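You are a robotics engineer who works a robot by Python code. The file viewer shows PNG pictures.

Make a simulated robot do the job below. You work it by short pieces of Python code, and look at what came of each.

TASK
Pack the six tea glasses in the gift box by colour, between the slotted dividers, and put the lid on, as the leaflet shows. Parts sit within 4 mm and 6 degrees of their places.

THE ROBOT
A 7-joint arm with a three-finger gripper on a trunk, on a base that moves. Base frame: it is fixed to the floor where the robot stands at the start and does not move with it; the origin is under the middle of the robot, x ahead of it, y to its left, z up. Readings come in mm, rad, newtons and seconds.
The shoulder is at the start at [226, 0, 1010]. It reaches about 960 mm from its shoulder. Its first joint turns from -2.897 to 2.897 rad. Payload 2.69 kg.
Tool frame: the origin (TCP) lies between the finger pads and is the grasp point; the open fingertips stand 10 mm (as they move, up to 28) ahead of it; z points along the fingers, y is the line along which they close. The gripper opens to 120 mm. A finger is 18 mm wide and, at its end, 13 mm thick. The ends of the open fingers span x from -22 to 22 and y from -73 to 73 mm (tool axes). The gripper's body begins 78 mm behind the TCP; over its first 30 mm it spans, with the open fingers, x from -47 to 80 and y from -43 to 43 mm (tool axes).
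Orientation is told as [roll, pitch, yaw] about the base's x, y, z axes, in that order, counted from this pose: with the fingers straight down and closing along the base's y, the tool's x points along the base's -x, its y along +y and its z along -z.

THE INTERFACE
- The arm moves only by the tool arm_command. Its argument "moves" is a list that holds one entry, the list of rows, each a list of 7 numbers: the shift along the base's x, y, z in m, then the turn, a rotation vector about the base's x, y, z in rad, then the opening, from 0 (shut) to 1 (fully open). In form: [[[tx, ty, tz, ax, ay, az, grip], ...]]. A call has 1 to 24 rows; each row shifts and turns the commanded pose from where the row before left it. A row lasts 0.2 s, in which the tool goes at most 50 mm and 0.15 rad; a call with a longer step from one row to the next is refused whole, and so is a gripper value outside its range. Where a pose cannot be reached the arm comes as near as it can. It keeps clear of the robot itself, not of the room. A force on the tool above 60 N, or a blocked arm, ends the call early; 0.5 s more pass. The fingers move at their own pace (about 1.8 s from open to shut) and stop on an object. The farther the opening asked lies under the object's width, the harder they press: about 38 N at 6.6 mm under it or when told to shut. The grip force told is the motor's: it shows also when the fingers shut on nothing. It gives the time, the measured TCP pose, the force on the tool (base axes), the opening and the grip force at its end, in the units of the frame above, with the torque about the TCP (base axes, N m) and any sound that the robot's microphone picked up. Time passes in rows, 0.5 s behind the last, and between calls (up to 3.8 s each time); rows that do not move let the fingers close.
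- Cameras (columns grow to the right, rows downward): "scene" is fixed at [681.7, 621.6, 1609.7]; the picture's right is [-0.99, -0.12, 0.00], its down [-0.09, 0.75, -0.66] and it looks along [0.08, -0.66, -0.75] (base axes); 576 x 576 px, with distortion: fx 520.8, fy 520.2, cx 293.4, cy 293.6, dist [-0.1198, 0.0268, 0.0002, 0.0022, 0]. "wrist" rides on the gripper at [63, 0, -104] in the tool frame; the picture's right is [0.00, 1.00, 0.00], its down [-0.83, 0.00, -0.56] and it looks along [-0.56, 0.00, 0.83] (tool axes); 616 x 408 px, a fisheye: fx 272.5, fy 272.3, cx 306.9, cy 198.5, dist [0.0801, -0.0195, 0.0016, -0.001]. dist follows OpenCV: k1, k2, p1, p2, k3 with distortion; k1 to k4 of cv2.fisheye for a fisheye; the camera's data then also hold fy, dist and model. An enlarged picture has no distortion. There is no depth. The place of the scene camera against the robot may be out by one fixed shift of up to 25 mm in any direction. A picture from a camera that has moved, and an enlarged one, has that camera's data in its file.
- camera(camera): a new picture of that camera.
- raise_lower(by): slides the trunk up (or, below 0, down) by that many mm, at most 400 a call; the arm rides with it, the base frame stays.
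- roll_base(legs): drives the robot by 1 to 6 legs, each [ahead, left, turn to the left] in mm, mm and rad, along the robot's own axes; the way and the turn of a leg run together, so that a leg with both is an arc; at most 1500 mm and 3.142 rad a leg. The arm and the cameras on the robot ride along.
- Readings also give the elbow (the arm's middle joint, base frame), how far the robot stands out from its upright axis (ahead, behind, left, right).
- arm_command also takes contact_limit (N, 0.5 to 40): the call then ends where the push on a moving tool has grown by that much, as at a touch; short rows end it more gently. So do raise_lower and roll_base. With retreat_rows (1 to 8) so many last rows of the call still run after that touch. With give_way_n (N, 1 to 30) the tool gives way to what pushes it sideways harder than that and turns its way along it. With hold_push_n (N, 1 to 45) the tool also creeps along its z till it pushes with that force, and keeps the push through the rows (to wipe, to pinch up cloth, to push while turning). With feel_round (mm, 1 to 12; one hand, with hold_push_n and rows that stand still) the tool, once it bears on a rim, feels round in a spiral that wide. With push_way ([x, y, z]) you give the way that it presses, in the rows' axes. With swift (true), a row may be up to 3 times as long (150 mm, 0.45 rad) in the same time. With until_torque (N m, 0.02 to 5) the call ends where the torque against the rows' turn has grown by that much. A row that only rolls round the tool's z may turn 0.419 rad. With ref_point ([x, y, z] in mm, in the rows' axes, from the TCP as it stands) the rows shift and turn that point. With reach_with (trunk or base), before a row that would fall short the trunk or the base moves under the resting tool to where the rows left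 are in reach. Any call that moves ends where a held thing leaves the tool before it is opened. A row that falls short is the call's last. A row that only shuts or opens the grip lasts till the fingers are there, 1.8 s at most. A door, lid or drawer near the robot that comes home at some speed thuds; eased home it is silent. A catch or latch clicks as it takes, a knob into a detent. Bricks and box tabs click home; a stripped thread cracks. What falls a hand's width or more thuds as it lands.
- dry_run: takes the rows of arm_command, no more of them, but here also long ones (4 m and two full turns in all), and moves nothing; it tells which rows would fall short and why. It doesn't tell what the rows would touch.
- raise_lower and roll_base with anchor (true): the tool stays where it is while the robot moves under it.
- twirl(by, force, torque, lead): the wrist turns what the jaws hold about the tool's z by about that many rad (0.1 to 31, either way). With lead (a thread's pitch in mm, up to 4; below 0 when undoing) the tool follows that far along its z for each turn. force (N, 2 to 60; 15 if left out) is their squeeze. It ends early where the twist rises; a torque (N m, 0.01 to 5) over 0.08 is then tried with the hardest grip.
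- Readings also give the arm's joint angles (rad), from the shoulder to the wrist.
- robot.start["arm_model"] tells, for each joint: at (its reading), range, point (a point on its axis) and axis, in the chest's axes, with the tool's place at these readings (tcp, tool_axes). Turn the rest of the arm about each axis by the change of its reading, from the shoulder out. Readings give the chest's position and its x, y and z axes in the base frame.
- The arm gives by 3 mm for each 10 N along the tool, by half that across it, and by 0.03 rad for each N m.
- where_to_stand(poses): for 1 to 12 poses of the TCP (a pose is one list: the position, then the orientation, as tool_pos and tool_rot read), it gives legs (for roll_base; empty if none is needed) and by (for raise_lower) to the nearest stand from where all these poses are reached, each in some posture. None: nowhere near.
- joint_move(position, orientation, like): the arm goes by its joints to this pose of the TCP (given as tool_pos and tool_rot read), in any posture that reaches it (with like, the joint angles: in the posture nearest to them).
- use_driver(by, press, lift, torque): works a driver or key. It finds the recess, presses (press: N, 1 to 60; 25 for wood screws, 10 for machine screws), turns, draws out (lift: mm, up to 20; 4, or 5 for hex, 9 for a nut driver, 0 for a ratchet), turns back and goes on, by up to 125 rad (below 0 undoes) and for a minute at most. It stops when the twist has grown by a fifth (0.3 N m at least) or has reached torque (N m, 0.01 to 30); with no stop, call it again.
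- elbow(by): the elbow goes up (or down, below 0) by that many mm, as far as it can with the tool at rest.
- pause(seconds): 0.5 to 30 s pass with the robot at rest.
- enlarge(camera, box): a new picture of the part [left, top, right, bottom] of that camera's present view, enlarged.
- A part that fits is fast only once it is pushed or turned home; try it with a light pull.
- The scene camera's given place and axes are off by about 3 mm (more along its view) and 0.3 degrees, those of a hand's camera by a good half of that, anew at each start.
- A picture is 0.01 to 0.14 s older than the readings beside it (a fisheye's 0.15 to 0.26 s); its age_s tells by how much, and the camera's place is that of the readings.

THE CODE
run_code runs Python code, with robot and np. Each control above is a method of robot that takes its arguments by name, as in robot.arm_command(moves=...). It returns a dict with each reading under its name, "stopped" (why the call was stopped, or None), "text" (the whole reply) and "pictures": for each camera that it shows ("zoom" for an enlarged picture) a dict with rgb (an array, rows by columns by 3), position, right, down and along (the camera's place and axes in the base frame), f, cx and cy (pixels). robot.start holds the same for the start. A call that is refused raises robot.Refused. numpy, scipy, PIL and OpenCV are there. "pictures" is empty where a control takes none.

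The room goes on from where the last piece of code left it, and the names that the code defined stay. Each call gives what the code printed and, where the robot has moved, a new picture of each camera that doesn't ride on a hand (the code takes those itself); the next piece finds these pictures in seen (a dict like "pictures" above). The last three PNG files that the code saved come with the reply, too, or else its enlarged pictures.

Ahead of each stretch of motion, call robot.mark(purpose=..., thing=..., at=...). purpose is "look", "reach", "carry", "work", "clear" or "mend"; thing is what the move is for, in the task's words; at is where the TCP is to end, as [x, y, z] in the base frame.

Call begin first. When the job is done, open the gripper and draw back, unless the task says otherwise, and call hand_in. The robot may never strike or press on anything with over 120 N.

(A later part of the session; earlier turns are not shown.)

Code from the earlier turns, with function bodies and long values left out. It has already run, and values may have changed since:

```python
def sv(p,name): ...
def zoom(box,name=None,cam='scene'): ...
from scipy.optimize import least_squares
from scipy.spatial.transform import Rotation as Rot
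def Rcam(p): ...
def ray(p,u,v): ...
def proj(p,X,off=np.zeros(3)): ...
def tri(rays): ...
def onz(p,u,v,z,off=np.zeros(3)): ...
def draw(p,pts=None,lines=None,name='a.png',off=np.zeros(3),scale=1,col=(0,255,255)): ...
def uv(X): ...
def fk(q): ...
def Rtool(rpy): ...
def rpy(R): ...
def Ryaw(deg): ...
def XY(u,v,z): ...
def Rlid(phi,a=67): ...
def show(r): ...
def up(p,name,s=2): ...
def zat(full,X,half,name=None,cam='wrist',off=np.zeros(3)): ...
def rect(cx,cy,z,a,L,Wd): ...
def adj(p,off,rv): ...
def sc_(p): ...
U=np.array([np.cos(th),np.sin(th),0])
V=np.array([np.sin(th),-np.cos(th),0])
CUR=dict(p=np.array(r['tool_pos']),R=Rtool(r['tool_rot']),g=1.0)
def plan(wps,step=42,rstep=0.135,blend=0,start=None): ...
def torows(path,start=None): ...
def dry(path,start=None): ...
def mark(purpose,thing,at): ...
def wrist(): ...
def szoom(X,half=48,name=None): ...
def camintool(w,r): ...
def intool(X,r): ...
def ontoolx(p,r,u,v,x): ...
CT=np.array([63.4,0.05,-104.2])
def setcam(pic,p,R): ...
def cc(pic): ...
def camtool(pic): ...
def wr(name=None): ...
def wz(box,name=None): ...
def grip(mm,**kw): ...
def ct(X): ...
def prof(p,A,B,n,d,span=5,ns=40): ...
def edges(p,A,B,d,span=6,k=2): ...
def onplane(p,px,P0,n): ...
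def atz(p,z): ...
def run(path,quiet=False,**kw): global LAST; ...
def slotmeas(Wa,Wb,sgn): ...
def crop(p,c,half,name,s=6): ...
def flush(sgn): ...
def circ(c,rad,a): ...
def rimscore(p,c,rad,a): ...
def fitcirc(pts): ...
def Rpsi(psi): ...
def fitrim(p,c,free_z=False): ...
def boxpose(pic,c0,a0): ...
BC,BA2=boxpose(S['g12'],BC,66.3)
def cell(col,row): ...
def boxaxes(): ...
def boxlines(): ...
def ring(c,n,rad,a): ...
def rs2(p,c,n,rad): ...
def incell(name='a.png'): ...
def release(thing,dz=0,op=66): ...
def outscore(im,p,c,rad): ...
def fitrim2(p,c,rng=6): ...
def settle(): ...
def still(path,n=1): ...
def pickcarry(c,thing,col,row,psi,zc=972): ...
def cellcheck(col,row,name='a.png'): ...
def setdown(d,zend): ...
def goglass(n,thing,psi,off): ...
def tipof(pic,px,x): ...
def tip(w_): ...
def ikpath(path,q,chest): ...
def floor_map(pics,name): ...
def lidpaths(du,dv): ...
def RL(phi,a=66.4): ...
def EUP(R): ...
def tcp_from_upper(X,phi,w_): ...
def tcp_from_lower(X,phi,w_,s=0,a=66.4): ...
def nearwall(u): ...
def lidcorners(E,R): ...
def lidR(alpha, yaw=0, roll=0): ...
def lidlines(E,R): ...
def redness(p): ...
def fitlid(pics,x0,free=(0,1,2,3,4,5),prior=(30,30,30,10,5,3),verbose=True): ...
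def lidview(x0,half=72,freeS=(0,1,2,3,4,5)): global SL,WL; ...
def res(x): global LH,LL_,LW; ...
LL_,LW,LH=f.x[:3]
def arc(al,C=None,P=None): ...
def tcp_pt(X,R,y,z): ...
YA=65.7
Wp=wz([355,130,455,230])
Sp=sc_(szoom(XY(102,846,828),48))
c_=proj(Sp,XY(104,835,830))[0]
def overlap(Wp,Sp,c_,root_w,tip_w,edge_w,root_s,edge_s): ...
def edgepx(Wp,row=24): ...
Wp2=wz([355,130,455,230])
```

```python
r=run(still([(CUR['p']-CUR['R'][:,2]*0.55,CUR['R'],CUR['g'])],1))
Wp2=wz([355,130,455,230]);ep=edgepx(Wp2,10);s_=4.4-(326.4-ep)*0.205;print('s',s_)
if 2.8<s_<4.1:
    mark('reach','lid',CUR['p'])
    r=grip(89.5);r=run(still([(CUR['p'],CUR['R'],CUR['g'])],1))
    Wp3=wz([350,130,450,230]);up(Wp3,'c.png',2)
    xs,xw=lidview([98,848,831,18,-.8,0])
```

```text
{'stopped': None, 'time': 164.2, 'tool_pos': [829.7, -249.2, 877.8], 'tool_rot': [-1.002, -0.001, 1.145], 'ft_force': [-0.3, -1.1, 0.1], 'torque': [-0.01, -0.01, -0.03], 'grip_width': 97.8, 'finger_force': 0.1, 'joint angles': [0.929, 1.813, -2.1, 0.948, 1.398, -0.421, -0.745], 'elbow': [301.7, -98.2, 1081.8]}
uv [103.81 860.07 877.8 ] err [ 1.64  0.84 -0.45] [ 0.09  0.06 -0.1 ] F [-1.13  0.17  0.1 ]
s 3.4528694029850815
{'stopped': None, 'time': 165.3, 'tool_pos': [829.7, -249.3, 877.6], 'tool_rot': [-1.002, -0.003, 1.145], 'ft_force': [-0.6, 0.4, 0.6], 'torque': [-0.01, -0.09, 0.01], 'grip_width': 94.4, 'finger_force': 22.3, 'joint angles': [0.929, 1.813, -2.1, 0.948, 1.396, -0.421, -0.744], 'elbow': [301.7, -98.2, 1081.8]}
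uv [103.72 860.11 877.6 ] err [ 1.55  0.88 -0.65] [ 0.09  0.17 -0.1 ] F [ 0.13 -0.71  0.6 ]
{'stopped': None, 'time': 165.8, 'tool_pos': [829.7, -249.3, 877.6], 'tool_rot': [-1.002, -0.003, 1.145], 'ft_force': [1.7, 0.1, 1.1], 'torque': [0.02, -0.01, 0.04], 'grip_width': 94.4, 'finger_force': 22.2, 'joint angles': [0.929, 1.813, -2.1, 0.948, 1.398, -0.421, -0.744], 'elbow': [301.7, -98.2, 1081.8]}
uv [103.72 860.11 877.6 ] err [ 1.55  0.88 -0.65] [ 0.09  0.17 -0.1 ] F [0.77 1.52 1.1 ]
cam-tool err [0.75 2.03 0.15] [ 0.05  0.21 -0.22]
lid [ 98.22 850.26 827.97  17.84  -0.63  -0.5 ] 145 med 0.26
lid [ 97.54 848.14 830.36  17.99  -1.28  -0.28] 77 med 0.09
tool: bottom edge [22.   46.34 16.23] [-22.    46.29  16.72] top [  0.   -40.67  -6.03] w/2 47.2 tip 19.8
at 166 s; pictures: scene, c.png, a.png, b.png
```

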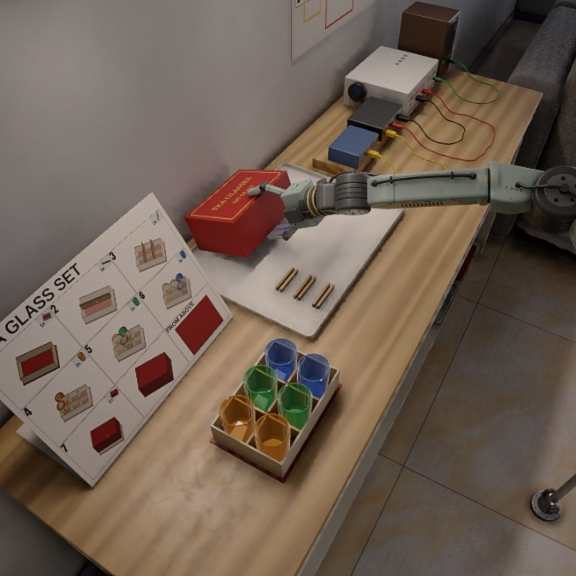

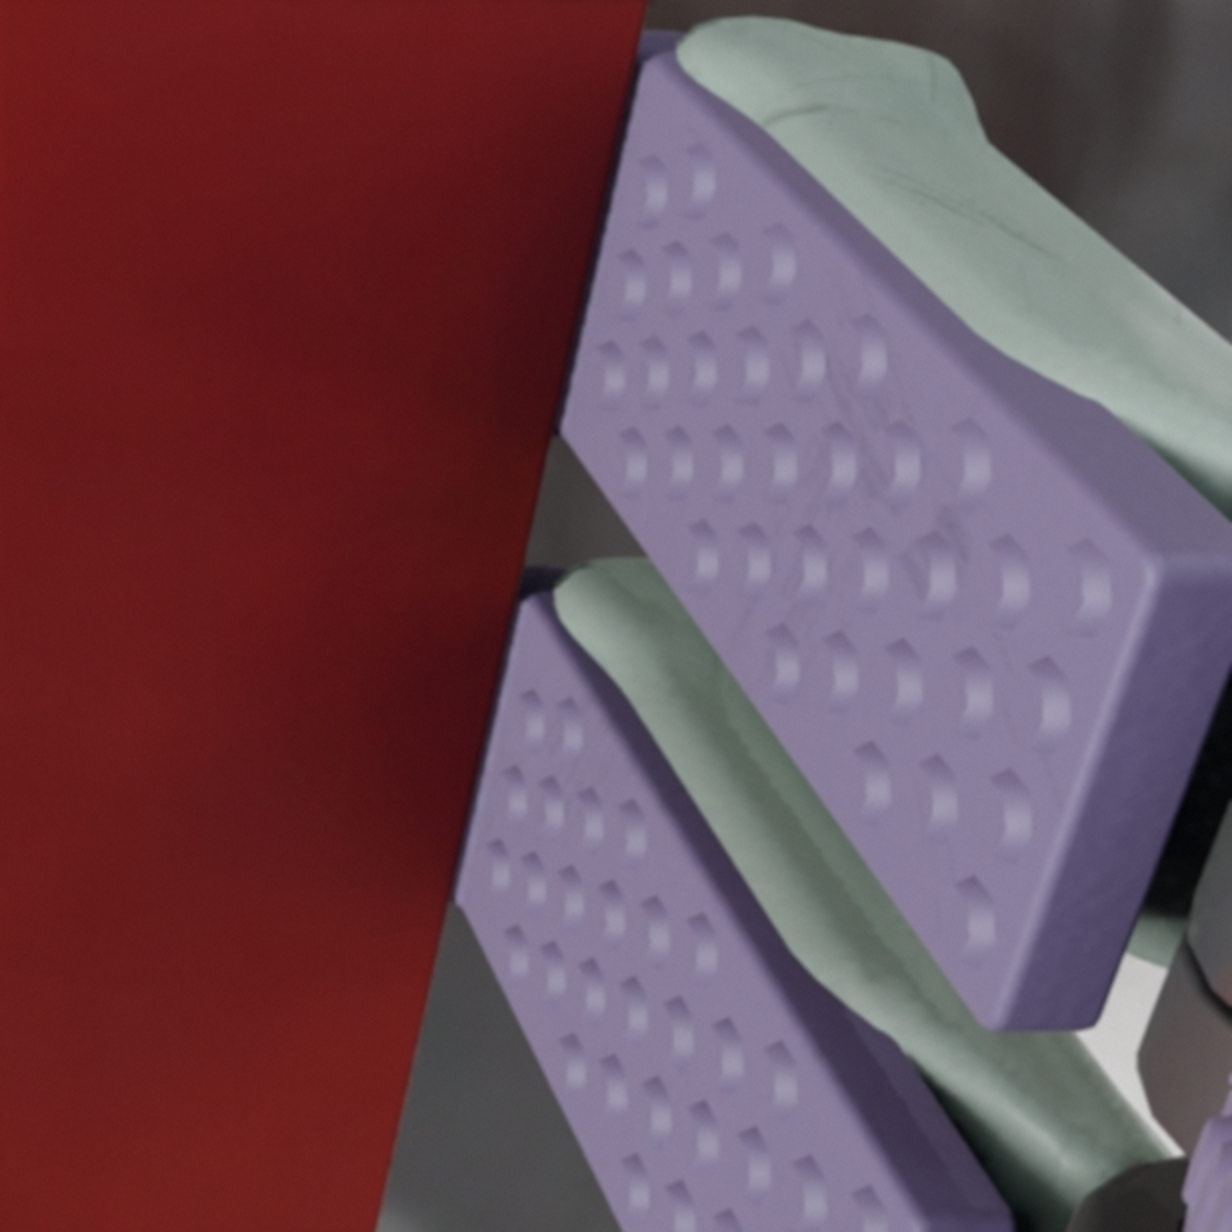

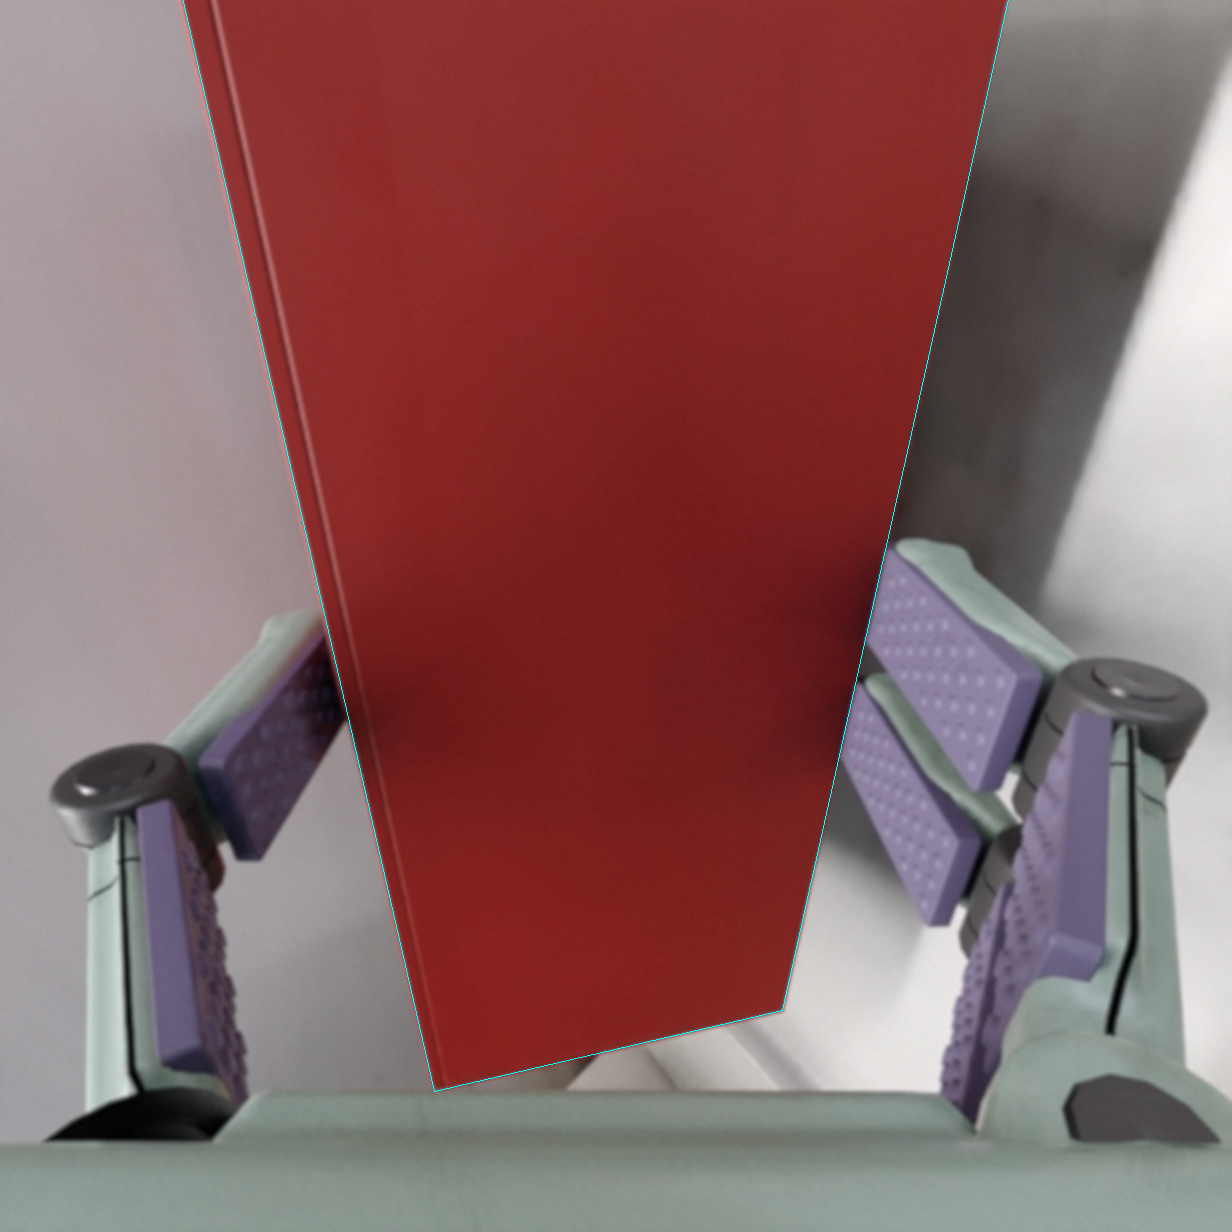

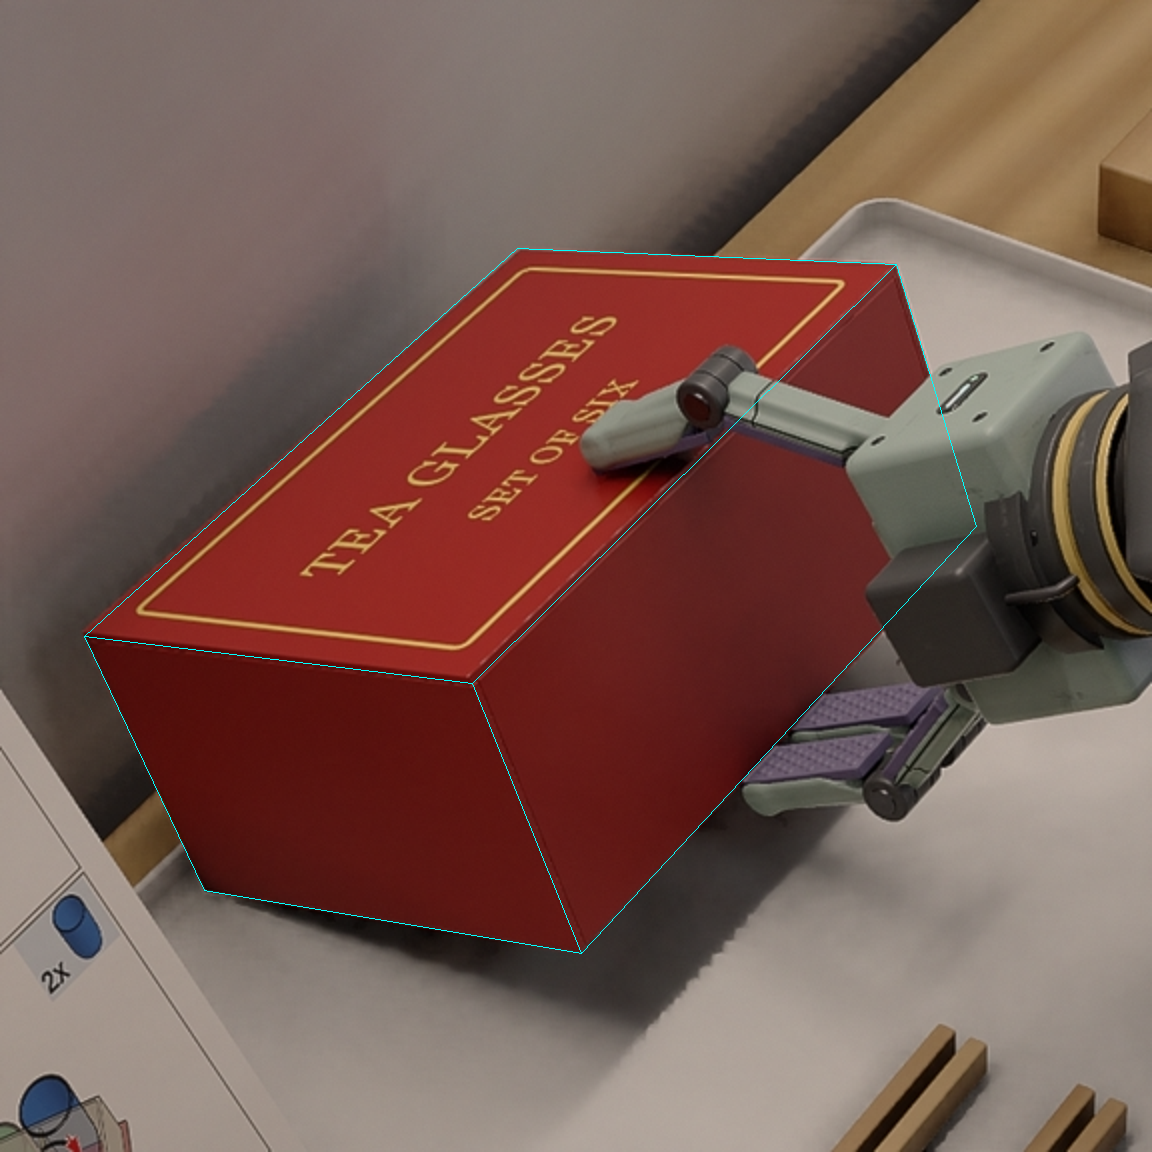

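```python
def sethold(xw):
    global ET,RT
    ET=ct(XY(*xw[:3]));RT=CUR['R'].T@lidR(*xw[3:])
def lidnow():
    E=CUR['p']+CUR['R']@ET;M=CUR['R']@RT
    f=least_squares(lambda a:Rot.from_matrix(lidR(*a)@M.T).as_rotvec(),[0,0,0]);return np.r_[uv(E),f.x]
def toolfor(E,phi,a=None):
    R=RL(phi,YA if a is None else a);return E-R@ET,R
sethold(xw);print(ET,lidnow());ep0=edgepx(Wp3,5)
p,R_=toolfor(XY(100,825,835),15.5)
mark('carry','lid',toolfor(atz(BC,800)-V*72,14.5)[0])
r=run(still(plan([(p,R_,None)],step=10,rstep=.055),1))
Wp4=wz([350,130,450,230]);print('slip mm',(edgepx(Wp4,5)-ep0)*.21)
xs,xw=lidview(lidnow())
```

```text
[ 4.77 46.32 16.42] [ 97.54 848.14 830.36  17.99  -1.28  -0.28]
{'stopped': None, 'time': 167.6, 'tool_pos': [794.7, -232.9, 884.8], 'tool_rot': [-1.294, 0.002, 1.143], 'ft_force': [-0.2, 0.5, -1.5], 'torque': [0.03, 0.08, -0.01], 'grip_width': 94.4, 'finger_force': 21.7, 'joint angles': [1.171, 1.649, -1.843, 1.332, 0.274, -0.548, 0.017], 'elbow': [235.2, -151.0, 1032.6]}
uv [104.74 821.47 884.8 ] err [-0.07 -0.14  0.78] [ 0.36 -0.11 -0.21] F [ 0.38 -0.38 -1.5 ]
slip mm 0.11174207089553136
cam-tool err [0.87 1.51 0.51] [ 0.15 -0.01 -0.14]
lid [102.28 824.86 835.89   1.03  -0.8   -0.22] 162 med 0.27
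lid [100.17 825.01 834.96   0.96  -1.45  -0.14] 77 med 0.09
tool: bottom edge [22.   46.37 16.21] [-22.    46.32  16.8 ] top [  0.   -40.62  -6.05] w/2 47.2 tip 19.8
at 168 s; pictures: scene, a.png, b.png
```

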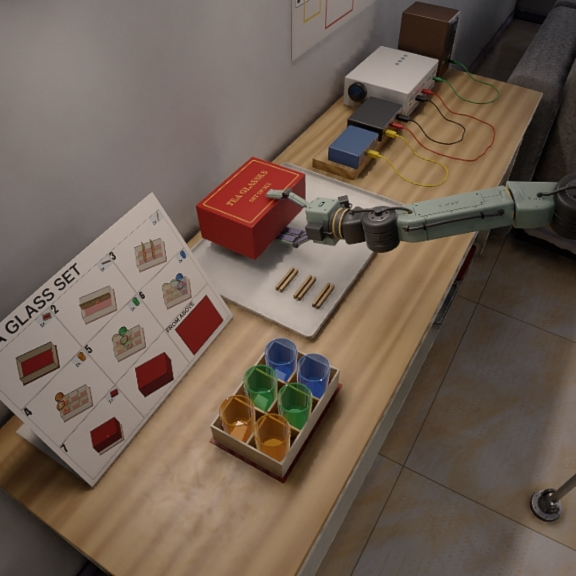

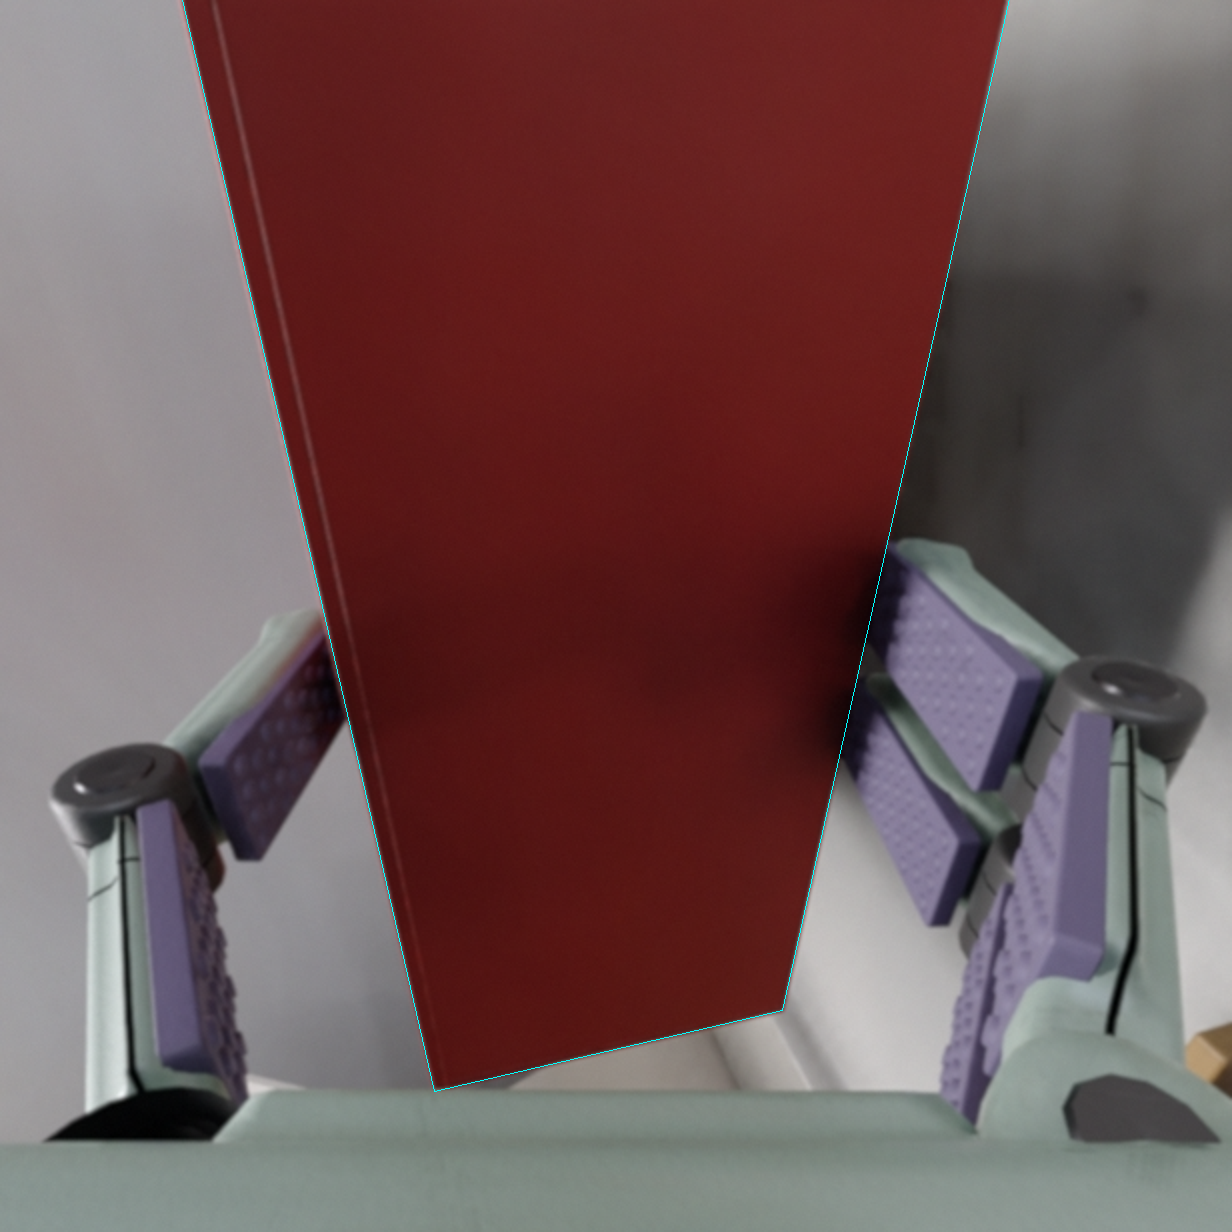

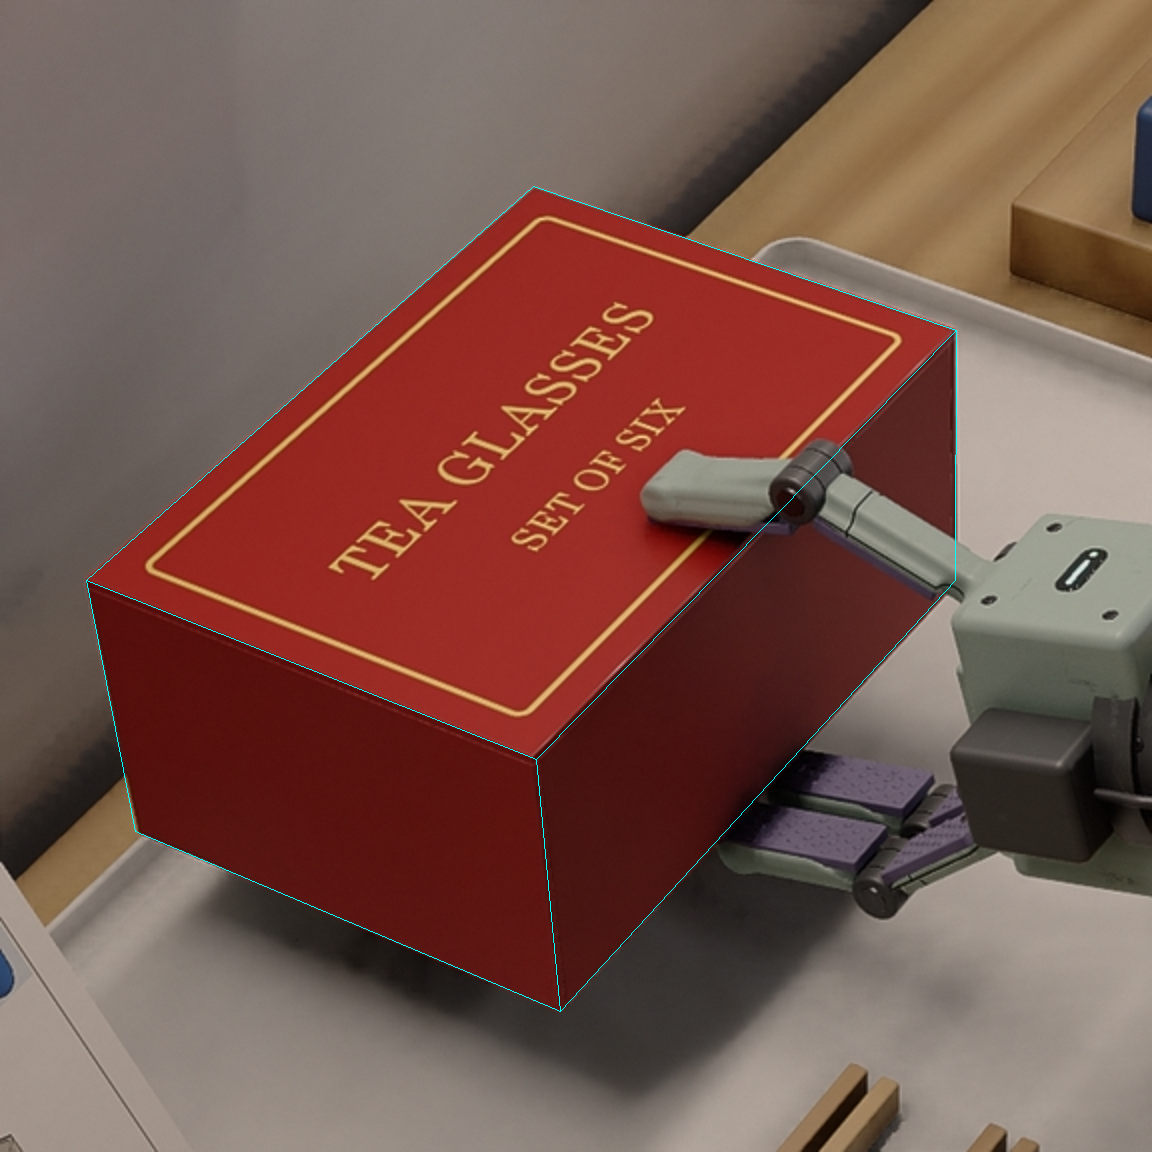

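```python
sethold(xw);u_,v_=boxaxes();EB=BC-v_*LW/2;print(uv(EB))
YA=67.0
wp=[(*toolfor(XY(165,665,880),14.6,66.2),None),(*toolfor(XY(290,560,888),14.6),None),(*toolfor(atz(EB-V*1.5-U*1.5,888),14.6),None),(*toolfor(atz(EB-V*1.5-U*1.5,874),14.6),None)]
path=plan(wp,step=26,blend=1.2)
fin=[(*toolfor(atz(EB,800),14.6),CUR['g'])];fin.append((fin[0][0]-V*35,fin[0][1],1))
txt=robot.dry_run(moves=[torows(path[1::2]+path[-1:]+fin)])['text'];print(len(path),txt)
if 'every row' in txt:
    r=run(still(path,1))
    Wp4=wz([350,130,450,230]);print('slip mm',(edgepx(Wp4,5)-ep0)*.21)
    xs,xw=lidview(lidnow(),half=100)
```

```text
[467.73 541.41 834.6 ]
22 every row is in reach
{'stopped': None, 'time': 172.3, 'tool_pos': [679.3, 218.4, 922.8], 'tool_rot': [-1.313, 0.001, 1.171], 'ft_force': [-0.5, 0.4, -0.9], 'torque': [0.01, 0.06, -0.03], 'grip_width': 94.4, 'finger_force': 22.1, 'joint angles': [0.681, 1.707, -1.731, 2.058, 0.342, -1.705, 0.25], 'elbow': [366.3, -34.2, 1056.2]}
uv [472.09 535.05 922.8 ] err [ 1.3  -0.58 -0.2 ] [ 0.17 -0.06  0.09] F [ 0.17 -0.62 -0.9 ]
slip mm -0.21847485871612832
cam-tool err [1.45 0.57 0.25] [ 0.07 -0.01  0.15]
lid [469.75 538.92 870.54   0.56   0.53  -0.32] 118 med 0.17
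lid [466.06 540.03 874.15   0.21   0.01  -0.16] 77 med 0.08
tool: bottom edge [22.   46.18 16.34] [-22.    46.18  16.8 ] top [  0.   -40.84  -5.77] w/2 47.2 tip 19.8
at 172 s; pictures: scene, a.png, b.png
```

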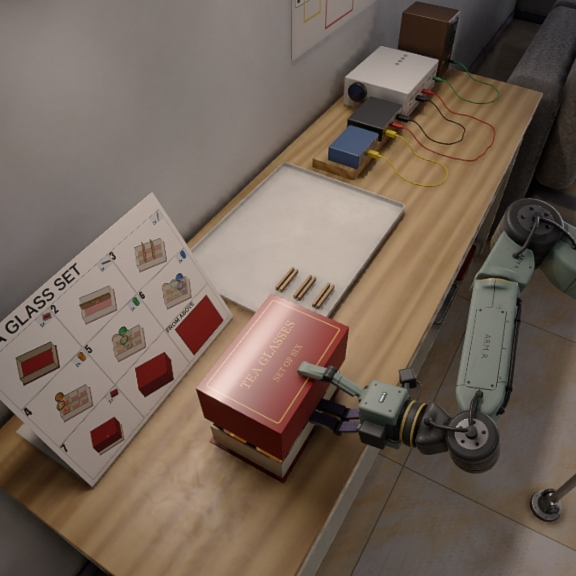

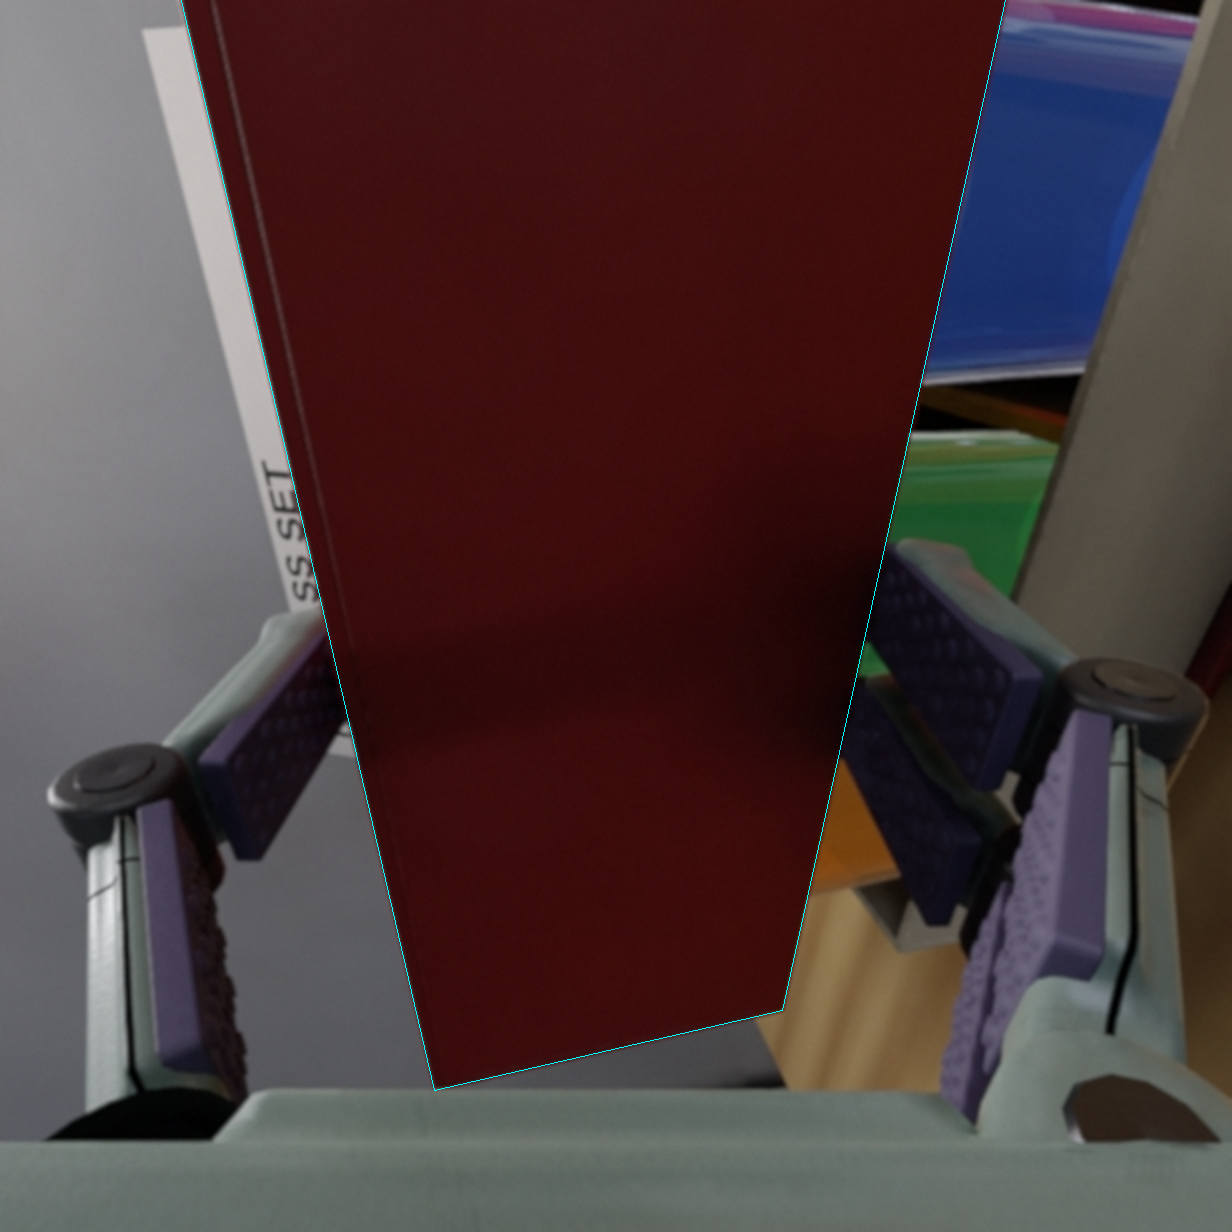

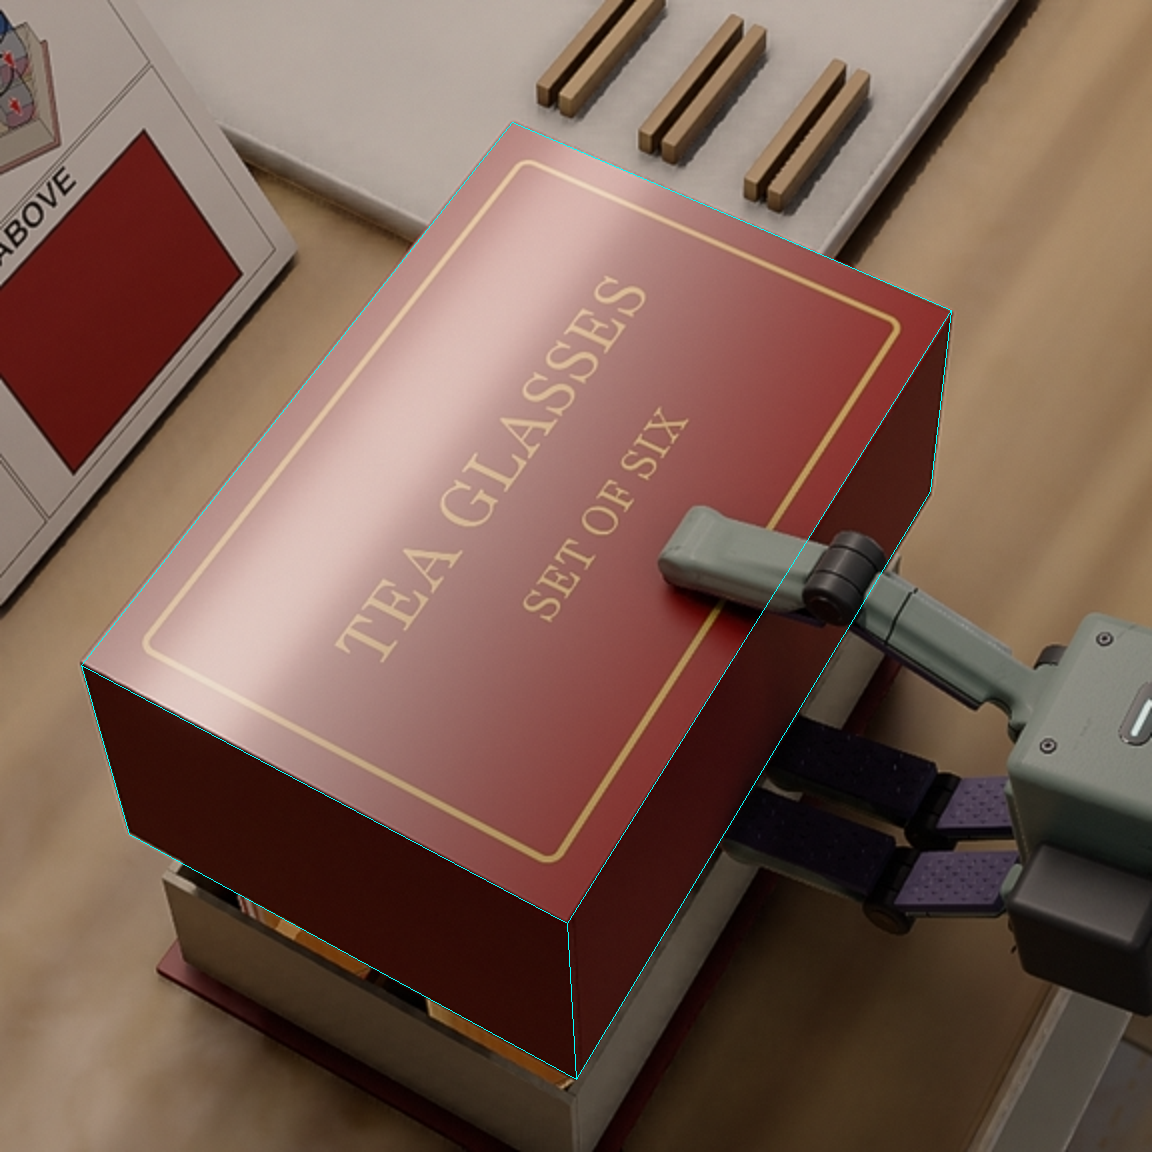

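```python
def boxcorners(c,a):
    return np.r_[rect(c[0],c[1],c[2],np.radians(a),205.8,137.8),rect(c[0],c[1],c[2]-53,np.radians(a),205.8,137.8),rect(c[0],c[1],c[2]-53,np.radians(a),217.8,149.8)]
def boxl(c,a):
    C=boxcorners(c,a);return [C[[0,1,2,3]],C[[1,5,6,2]],C[[6,7,3]],C[[8,9,10,11]]]
Wa=wz([400,0,560,160]);print(Wa['f'],Wa['cx'],Wa['cy'])
draw(Wa,lines=boxl(BC,BA2)+[lidcorners(XY(*xw[:3]),lidR(*xw[3:]))[[1,0,4]]],name='a.png',scale=2)
Wb=wz([380,200,500,320]);draw(Wb,lines=boxl(BC,BA2)+[lidcorners(XY(*xw[:3]),lidR(*xw[3:]))[[0,1,5]]],name='b.png',scale=2)
Sa=sc_(szoom(XY(570,600,835),50));draw(Sa,lines=boxl(BC,BA2)+lidlines(XY(*xs[:3]),lidR(*xs[3:])),name='c.png',scale=2)
```

```text
510.1 -180.7 657.7
at 172 s; pictures: a.png, b.png, c.png
```

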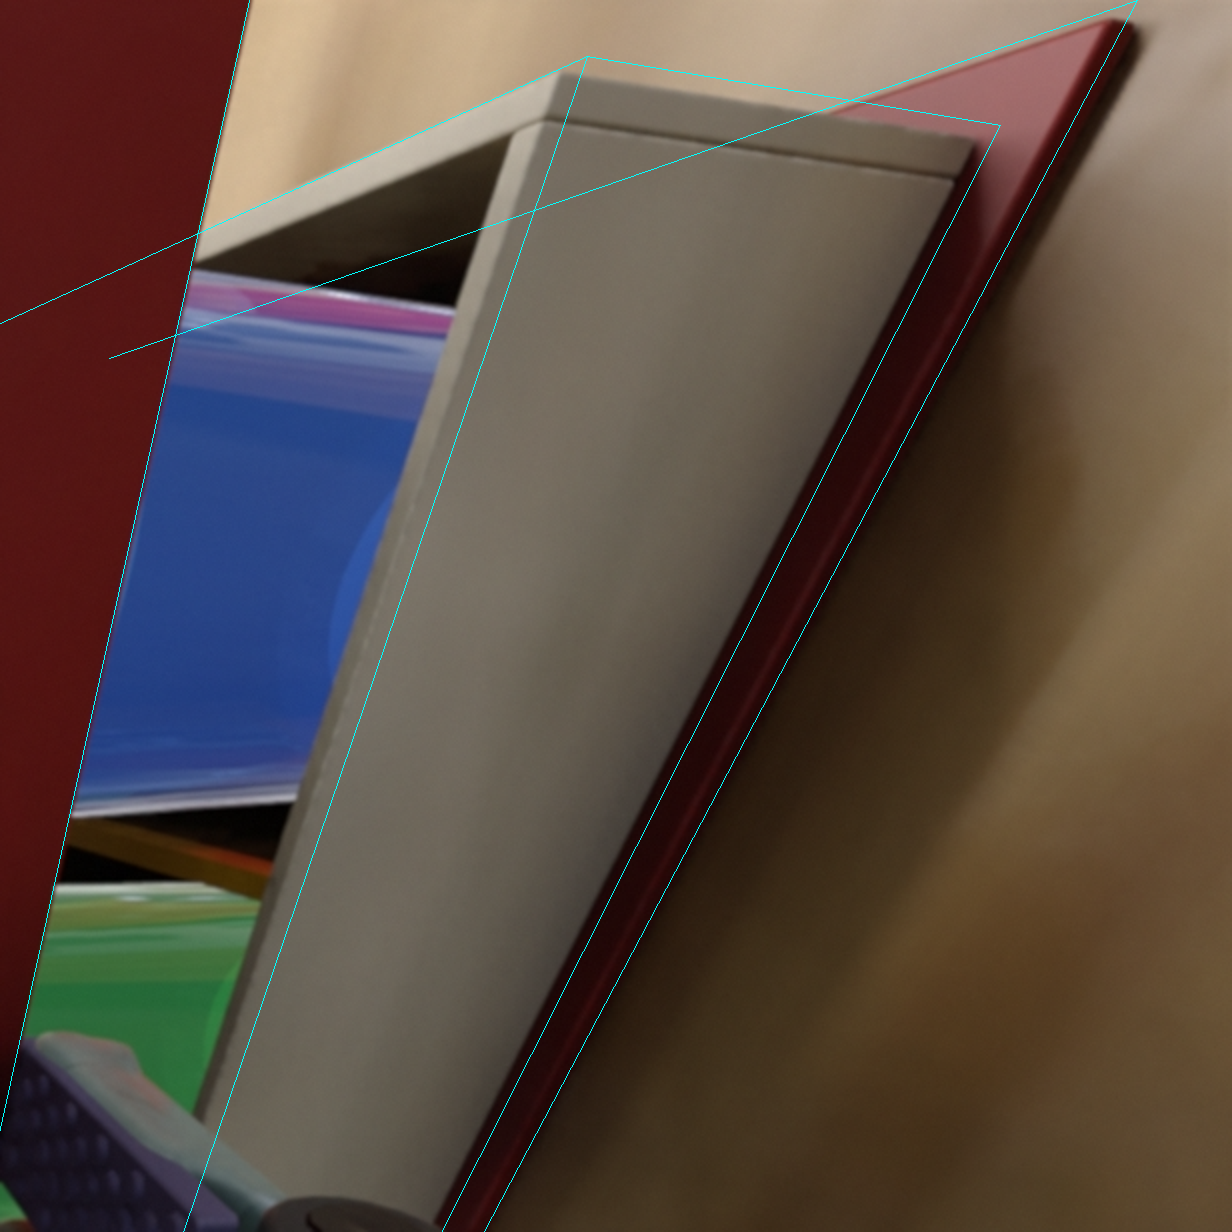

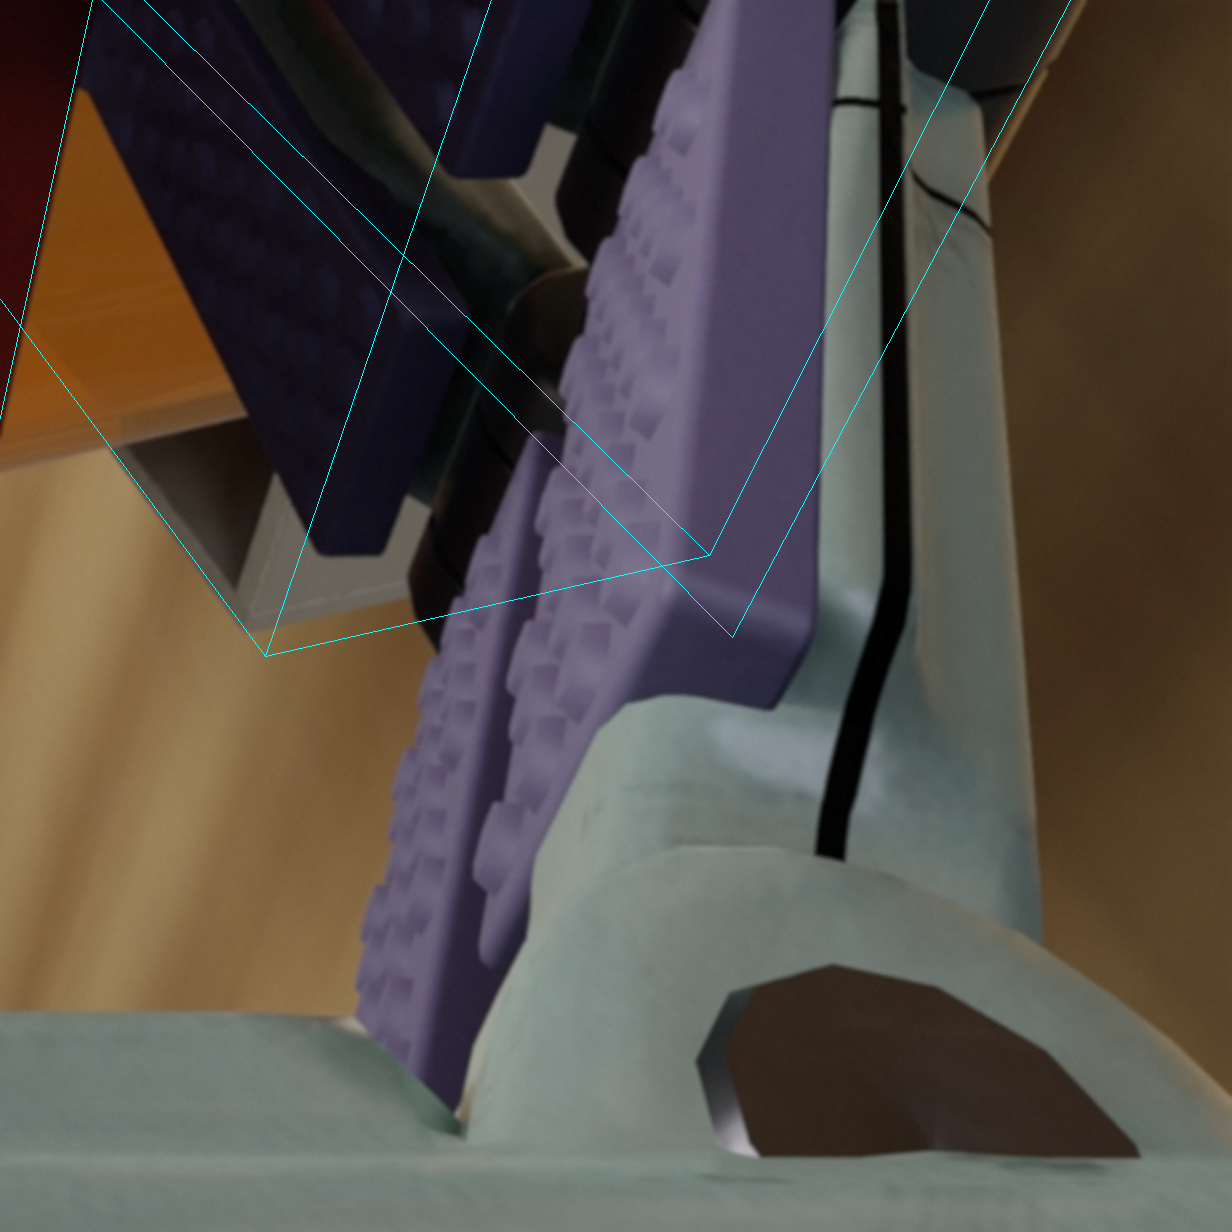

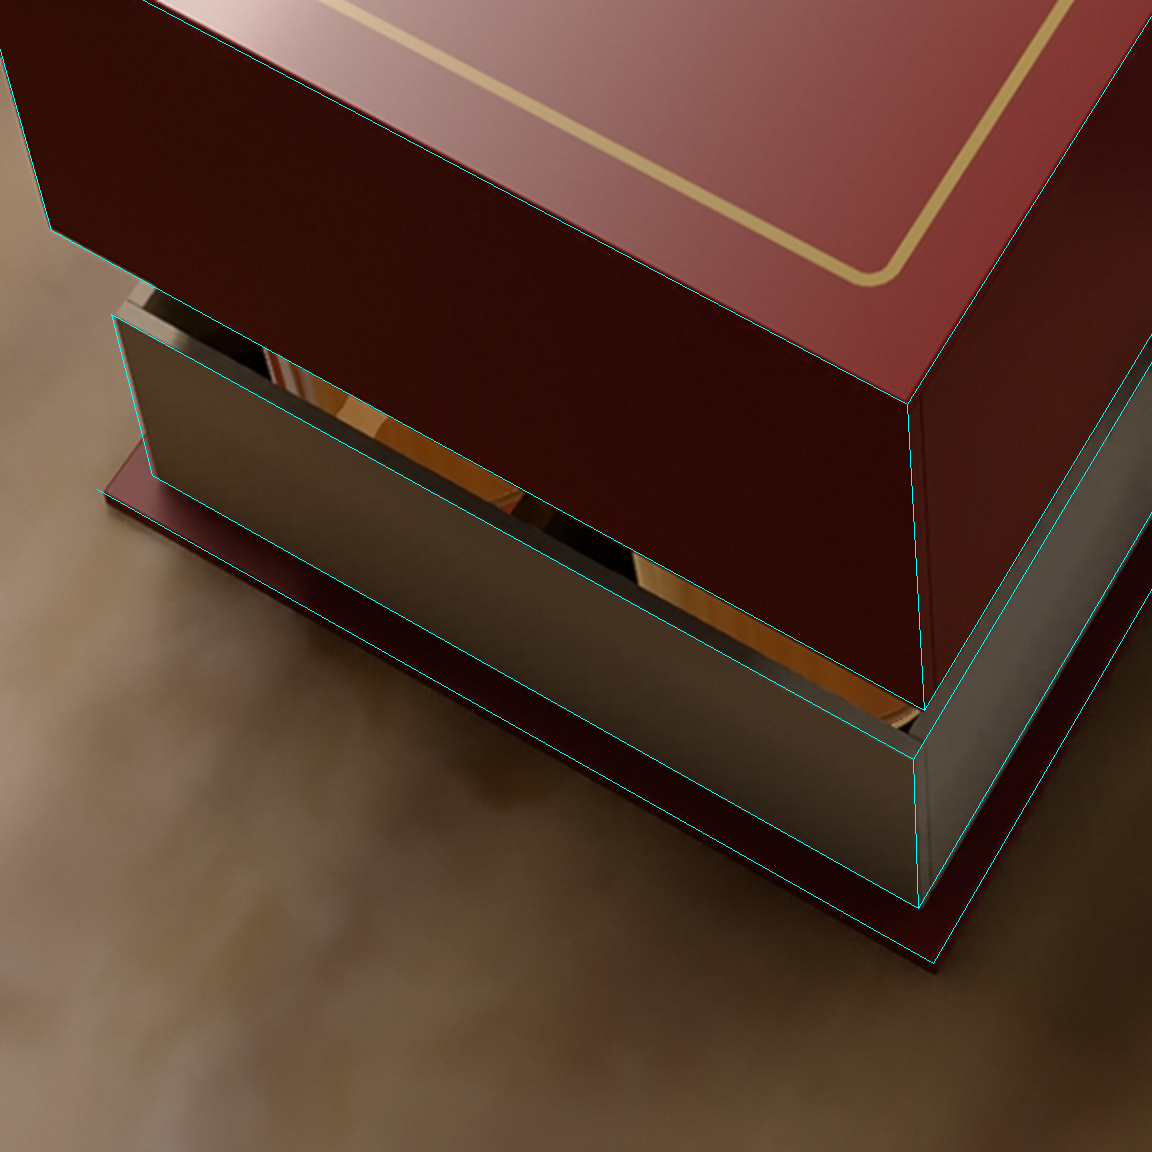

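```python
C_=lidcorners(XY(*xw[:3]),lidR(*xw[3:]))
Wc=wz([396,0,586,190]);print(proj(Wc,C_[[0,1,4]]));up(Wc,'a.png')
Wd=wz([330,230,450,350]);up(Wd,'b.png')
We=wz([28,0,218,190]);up(We,'c.png');print(proj(We,C_[[4]]))
```

```text
[[ 176.03  198.76]
 [  58.44  730.96]
 [-229.35  116.57]]
[[405.35 116.57]]
at 172 s; pictures: a.png, b.png, c.png
```

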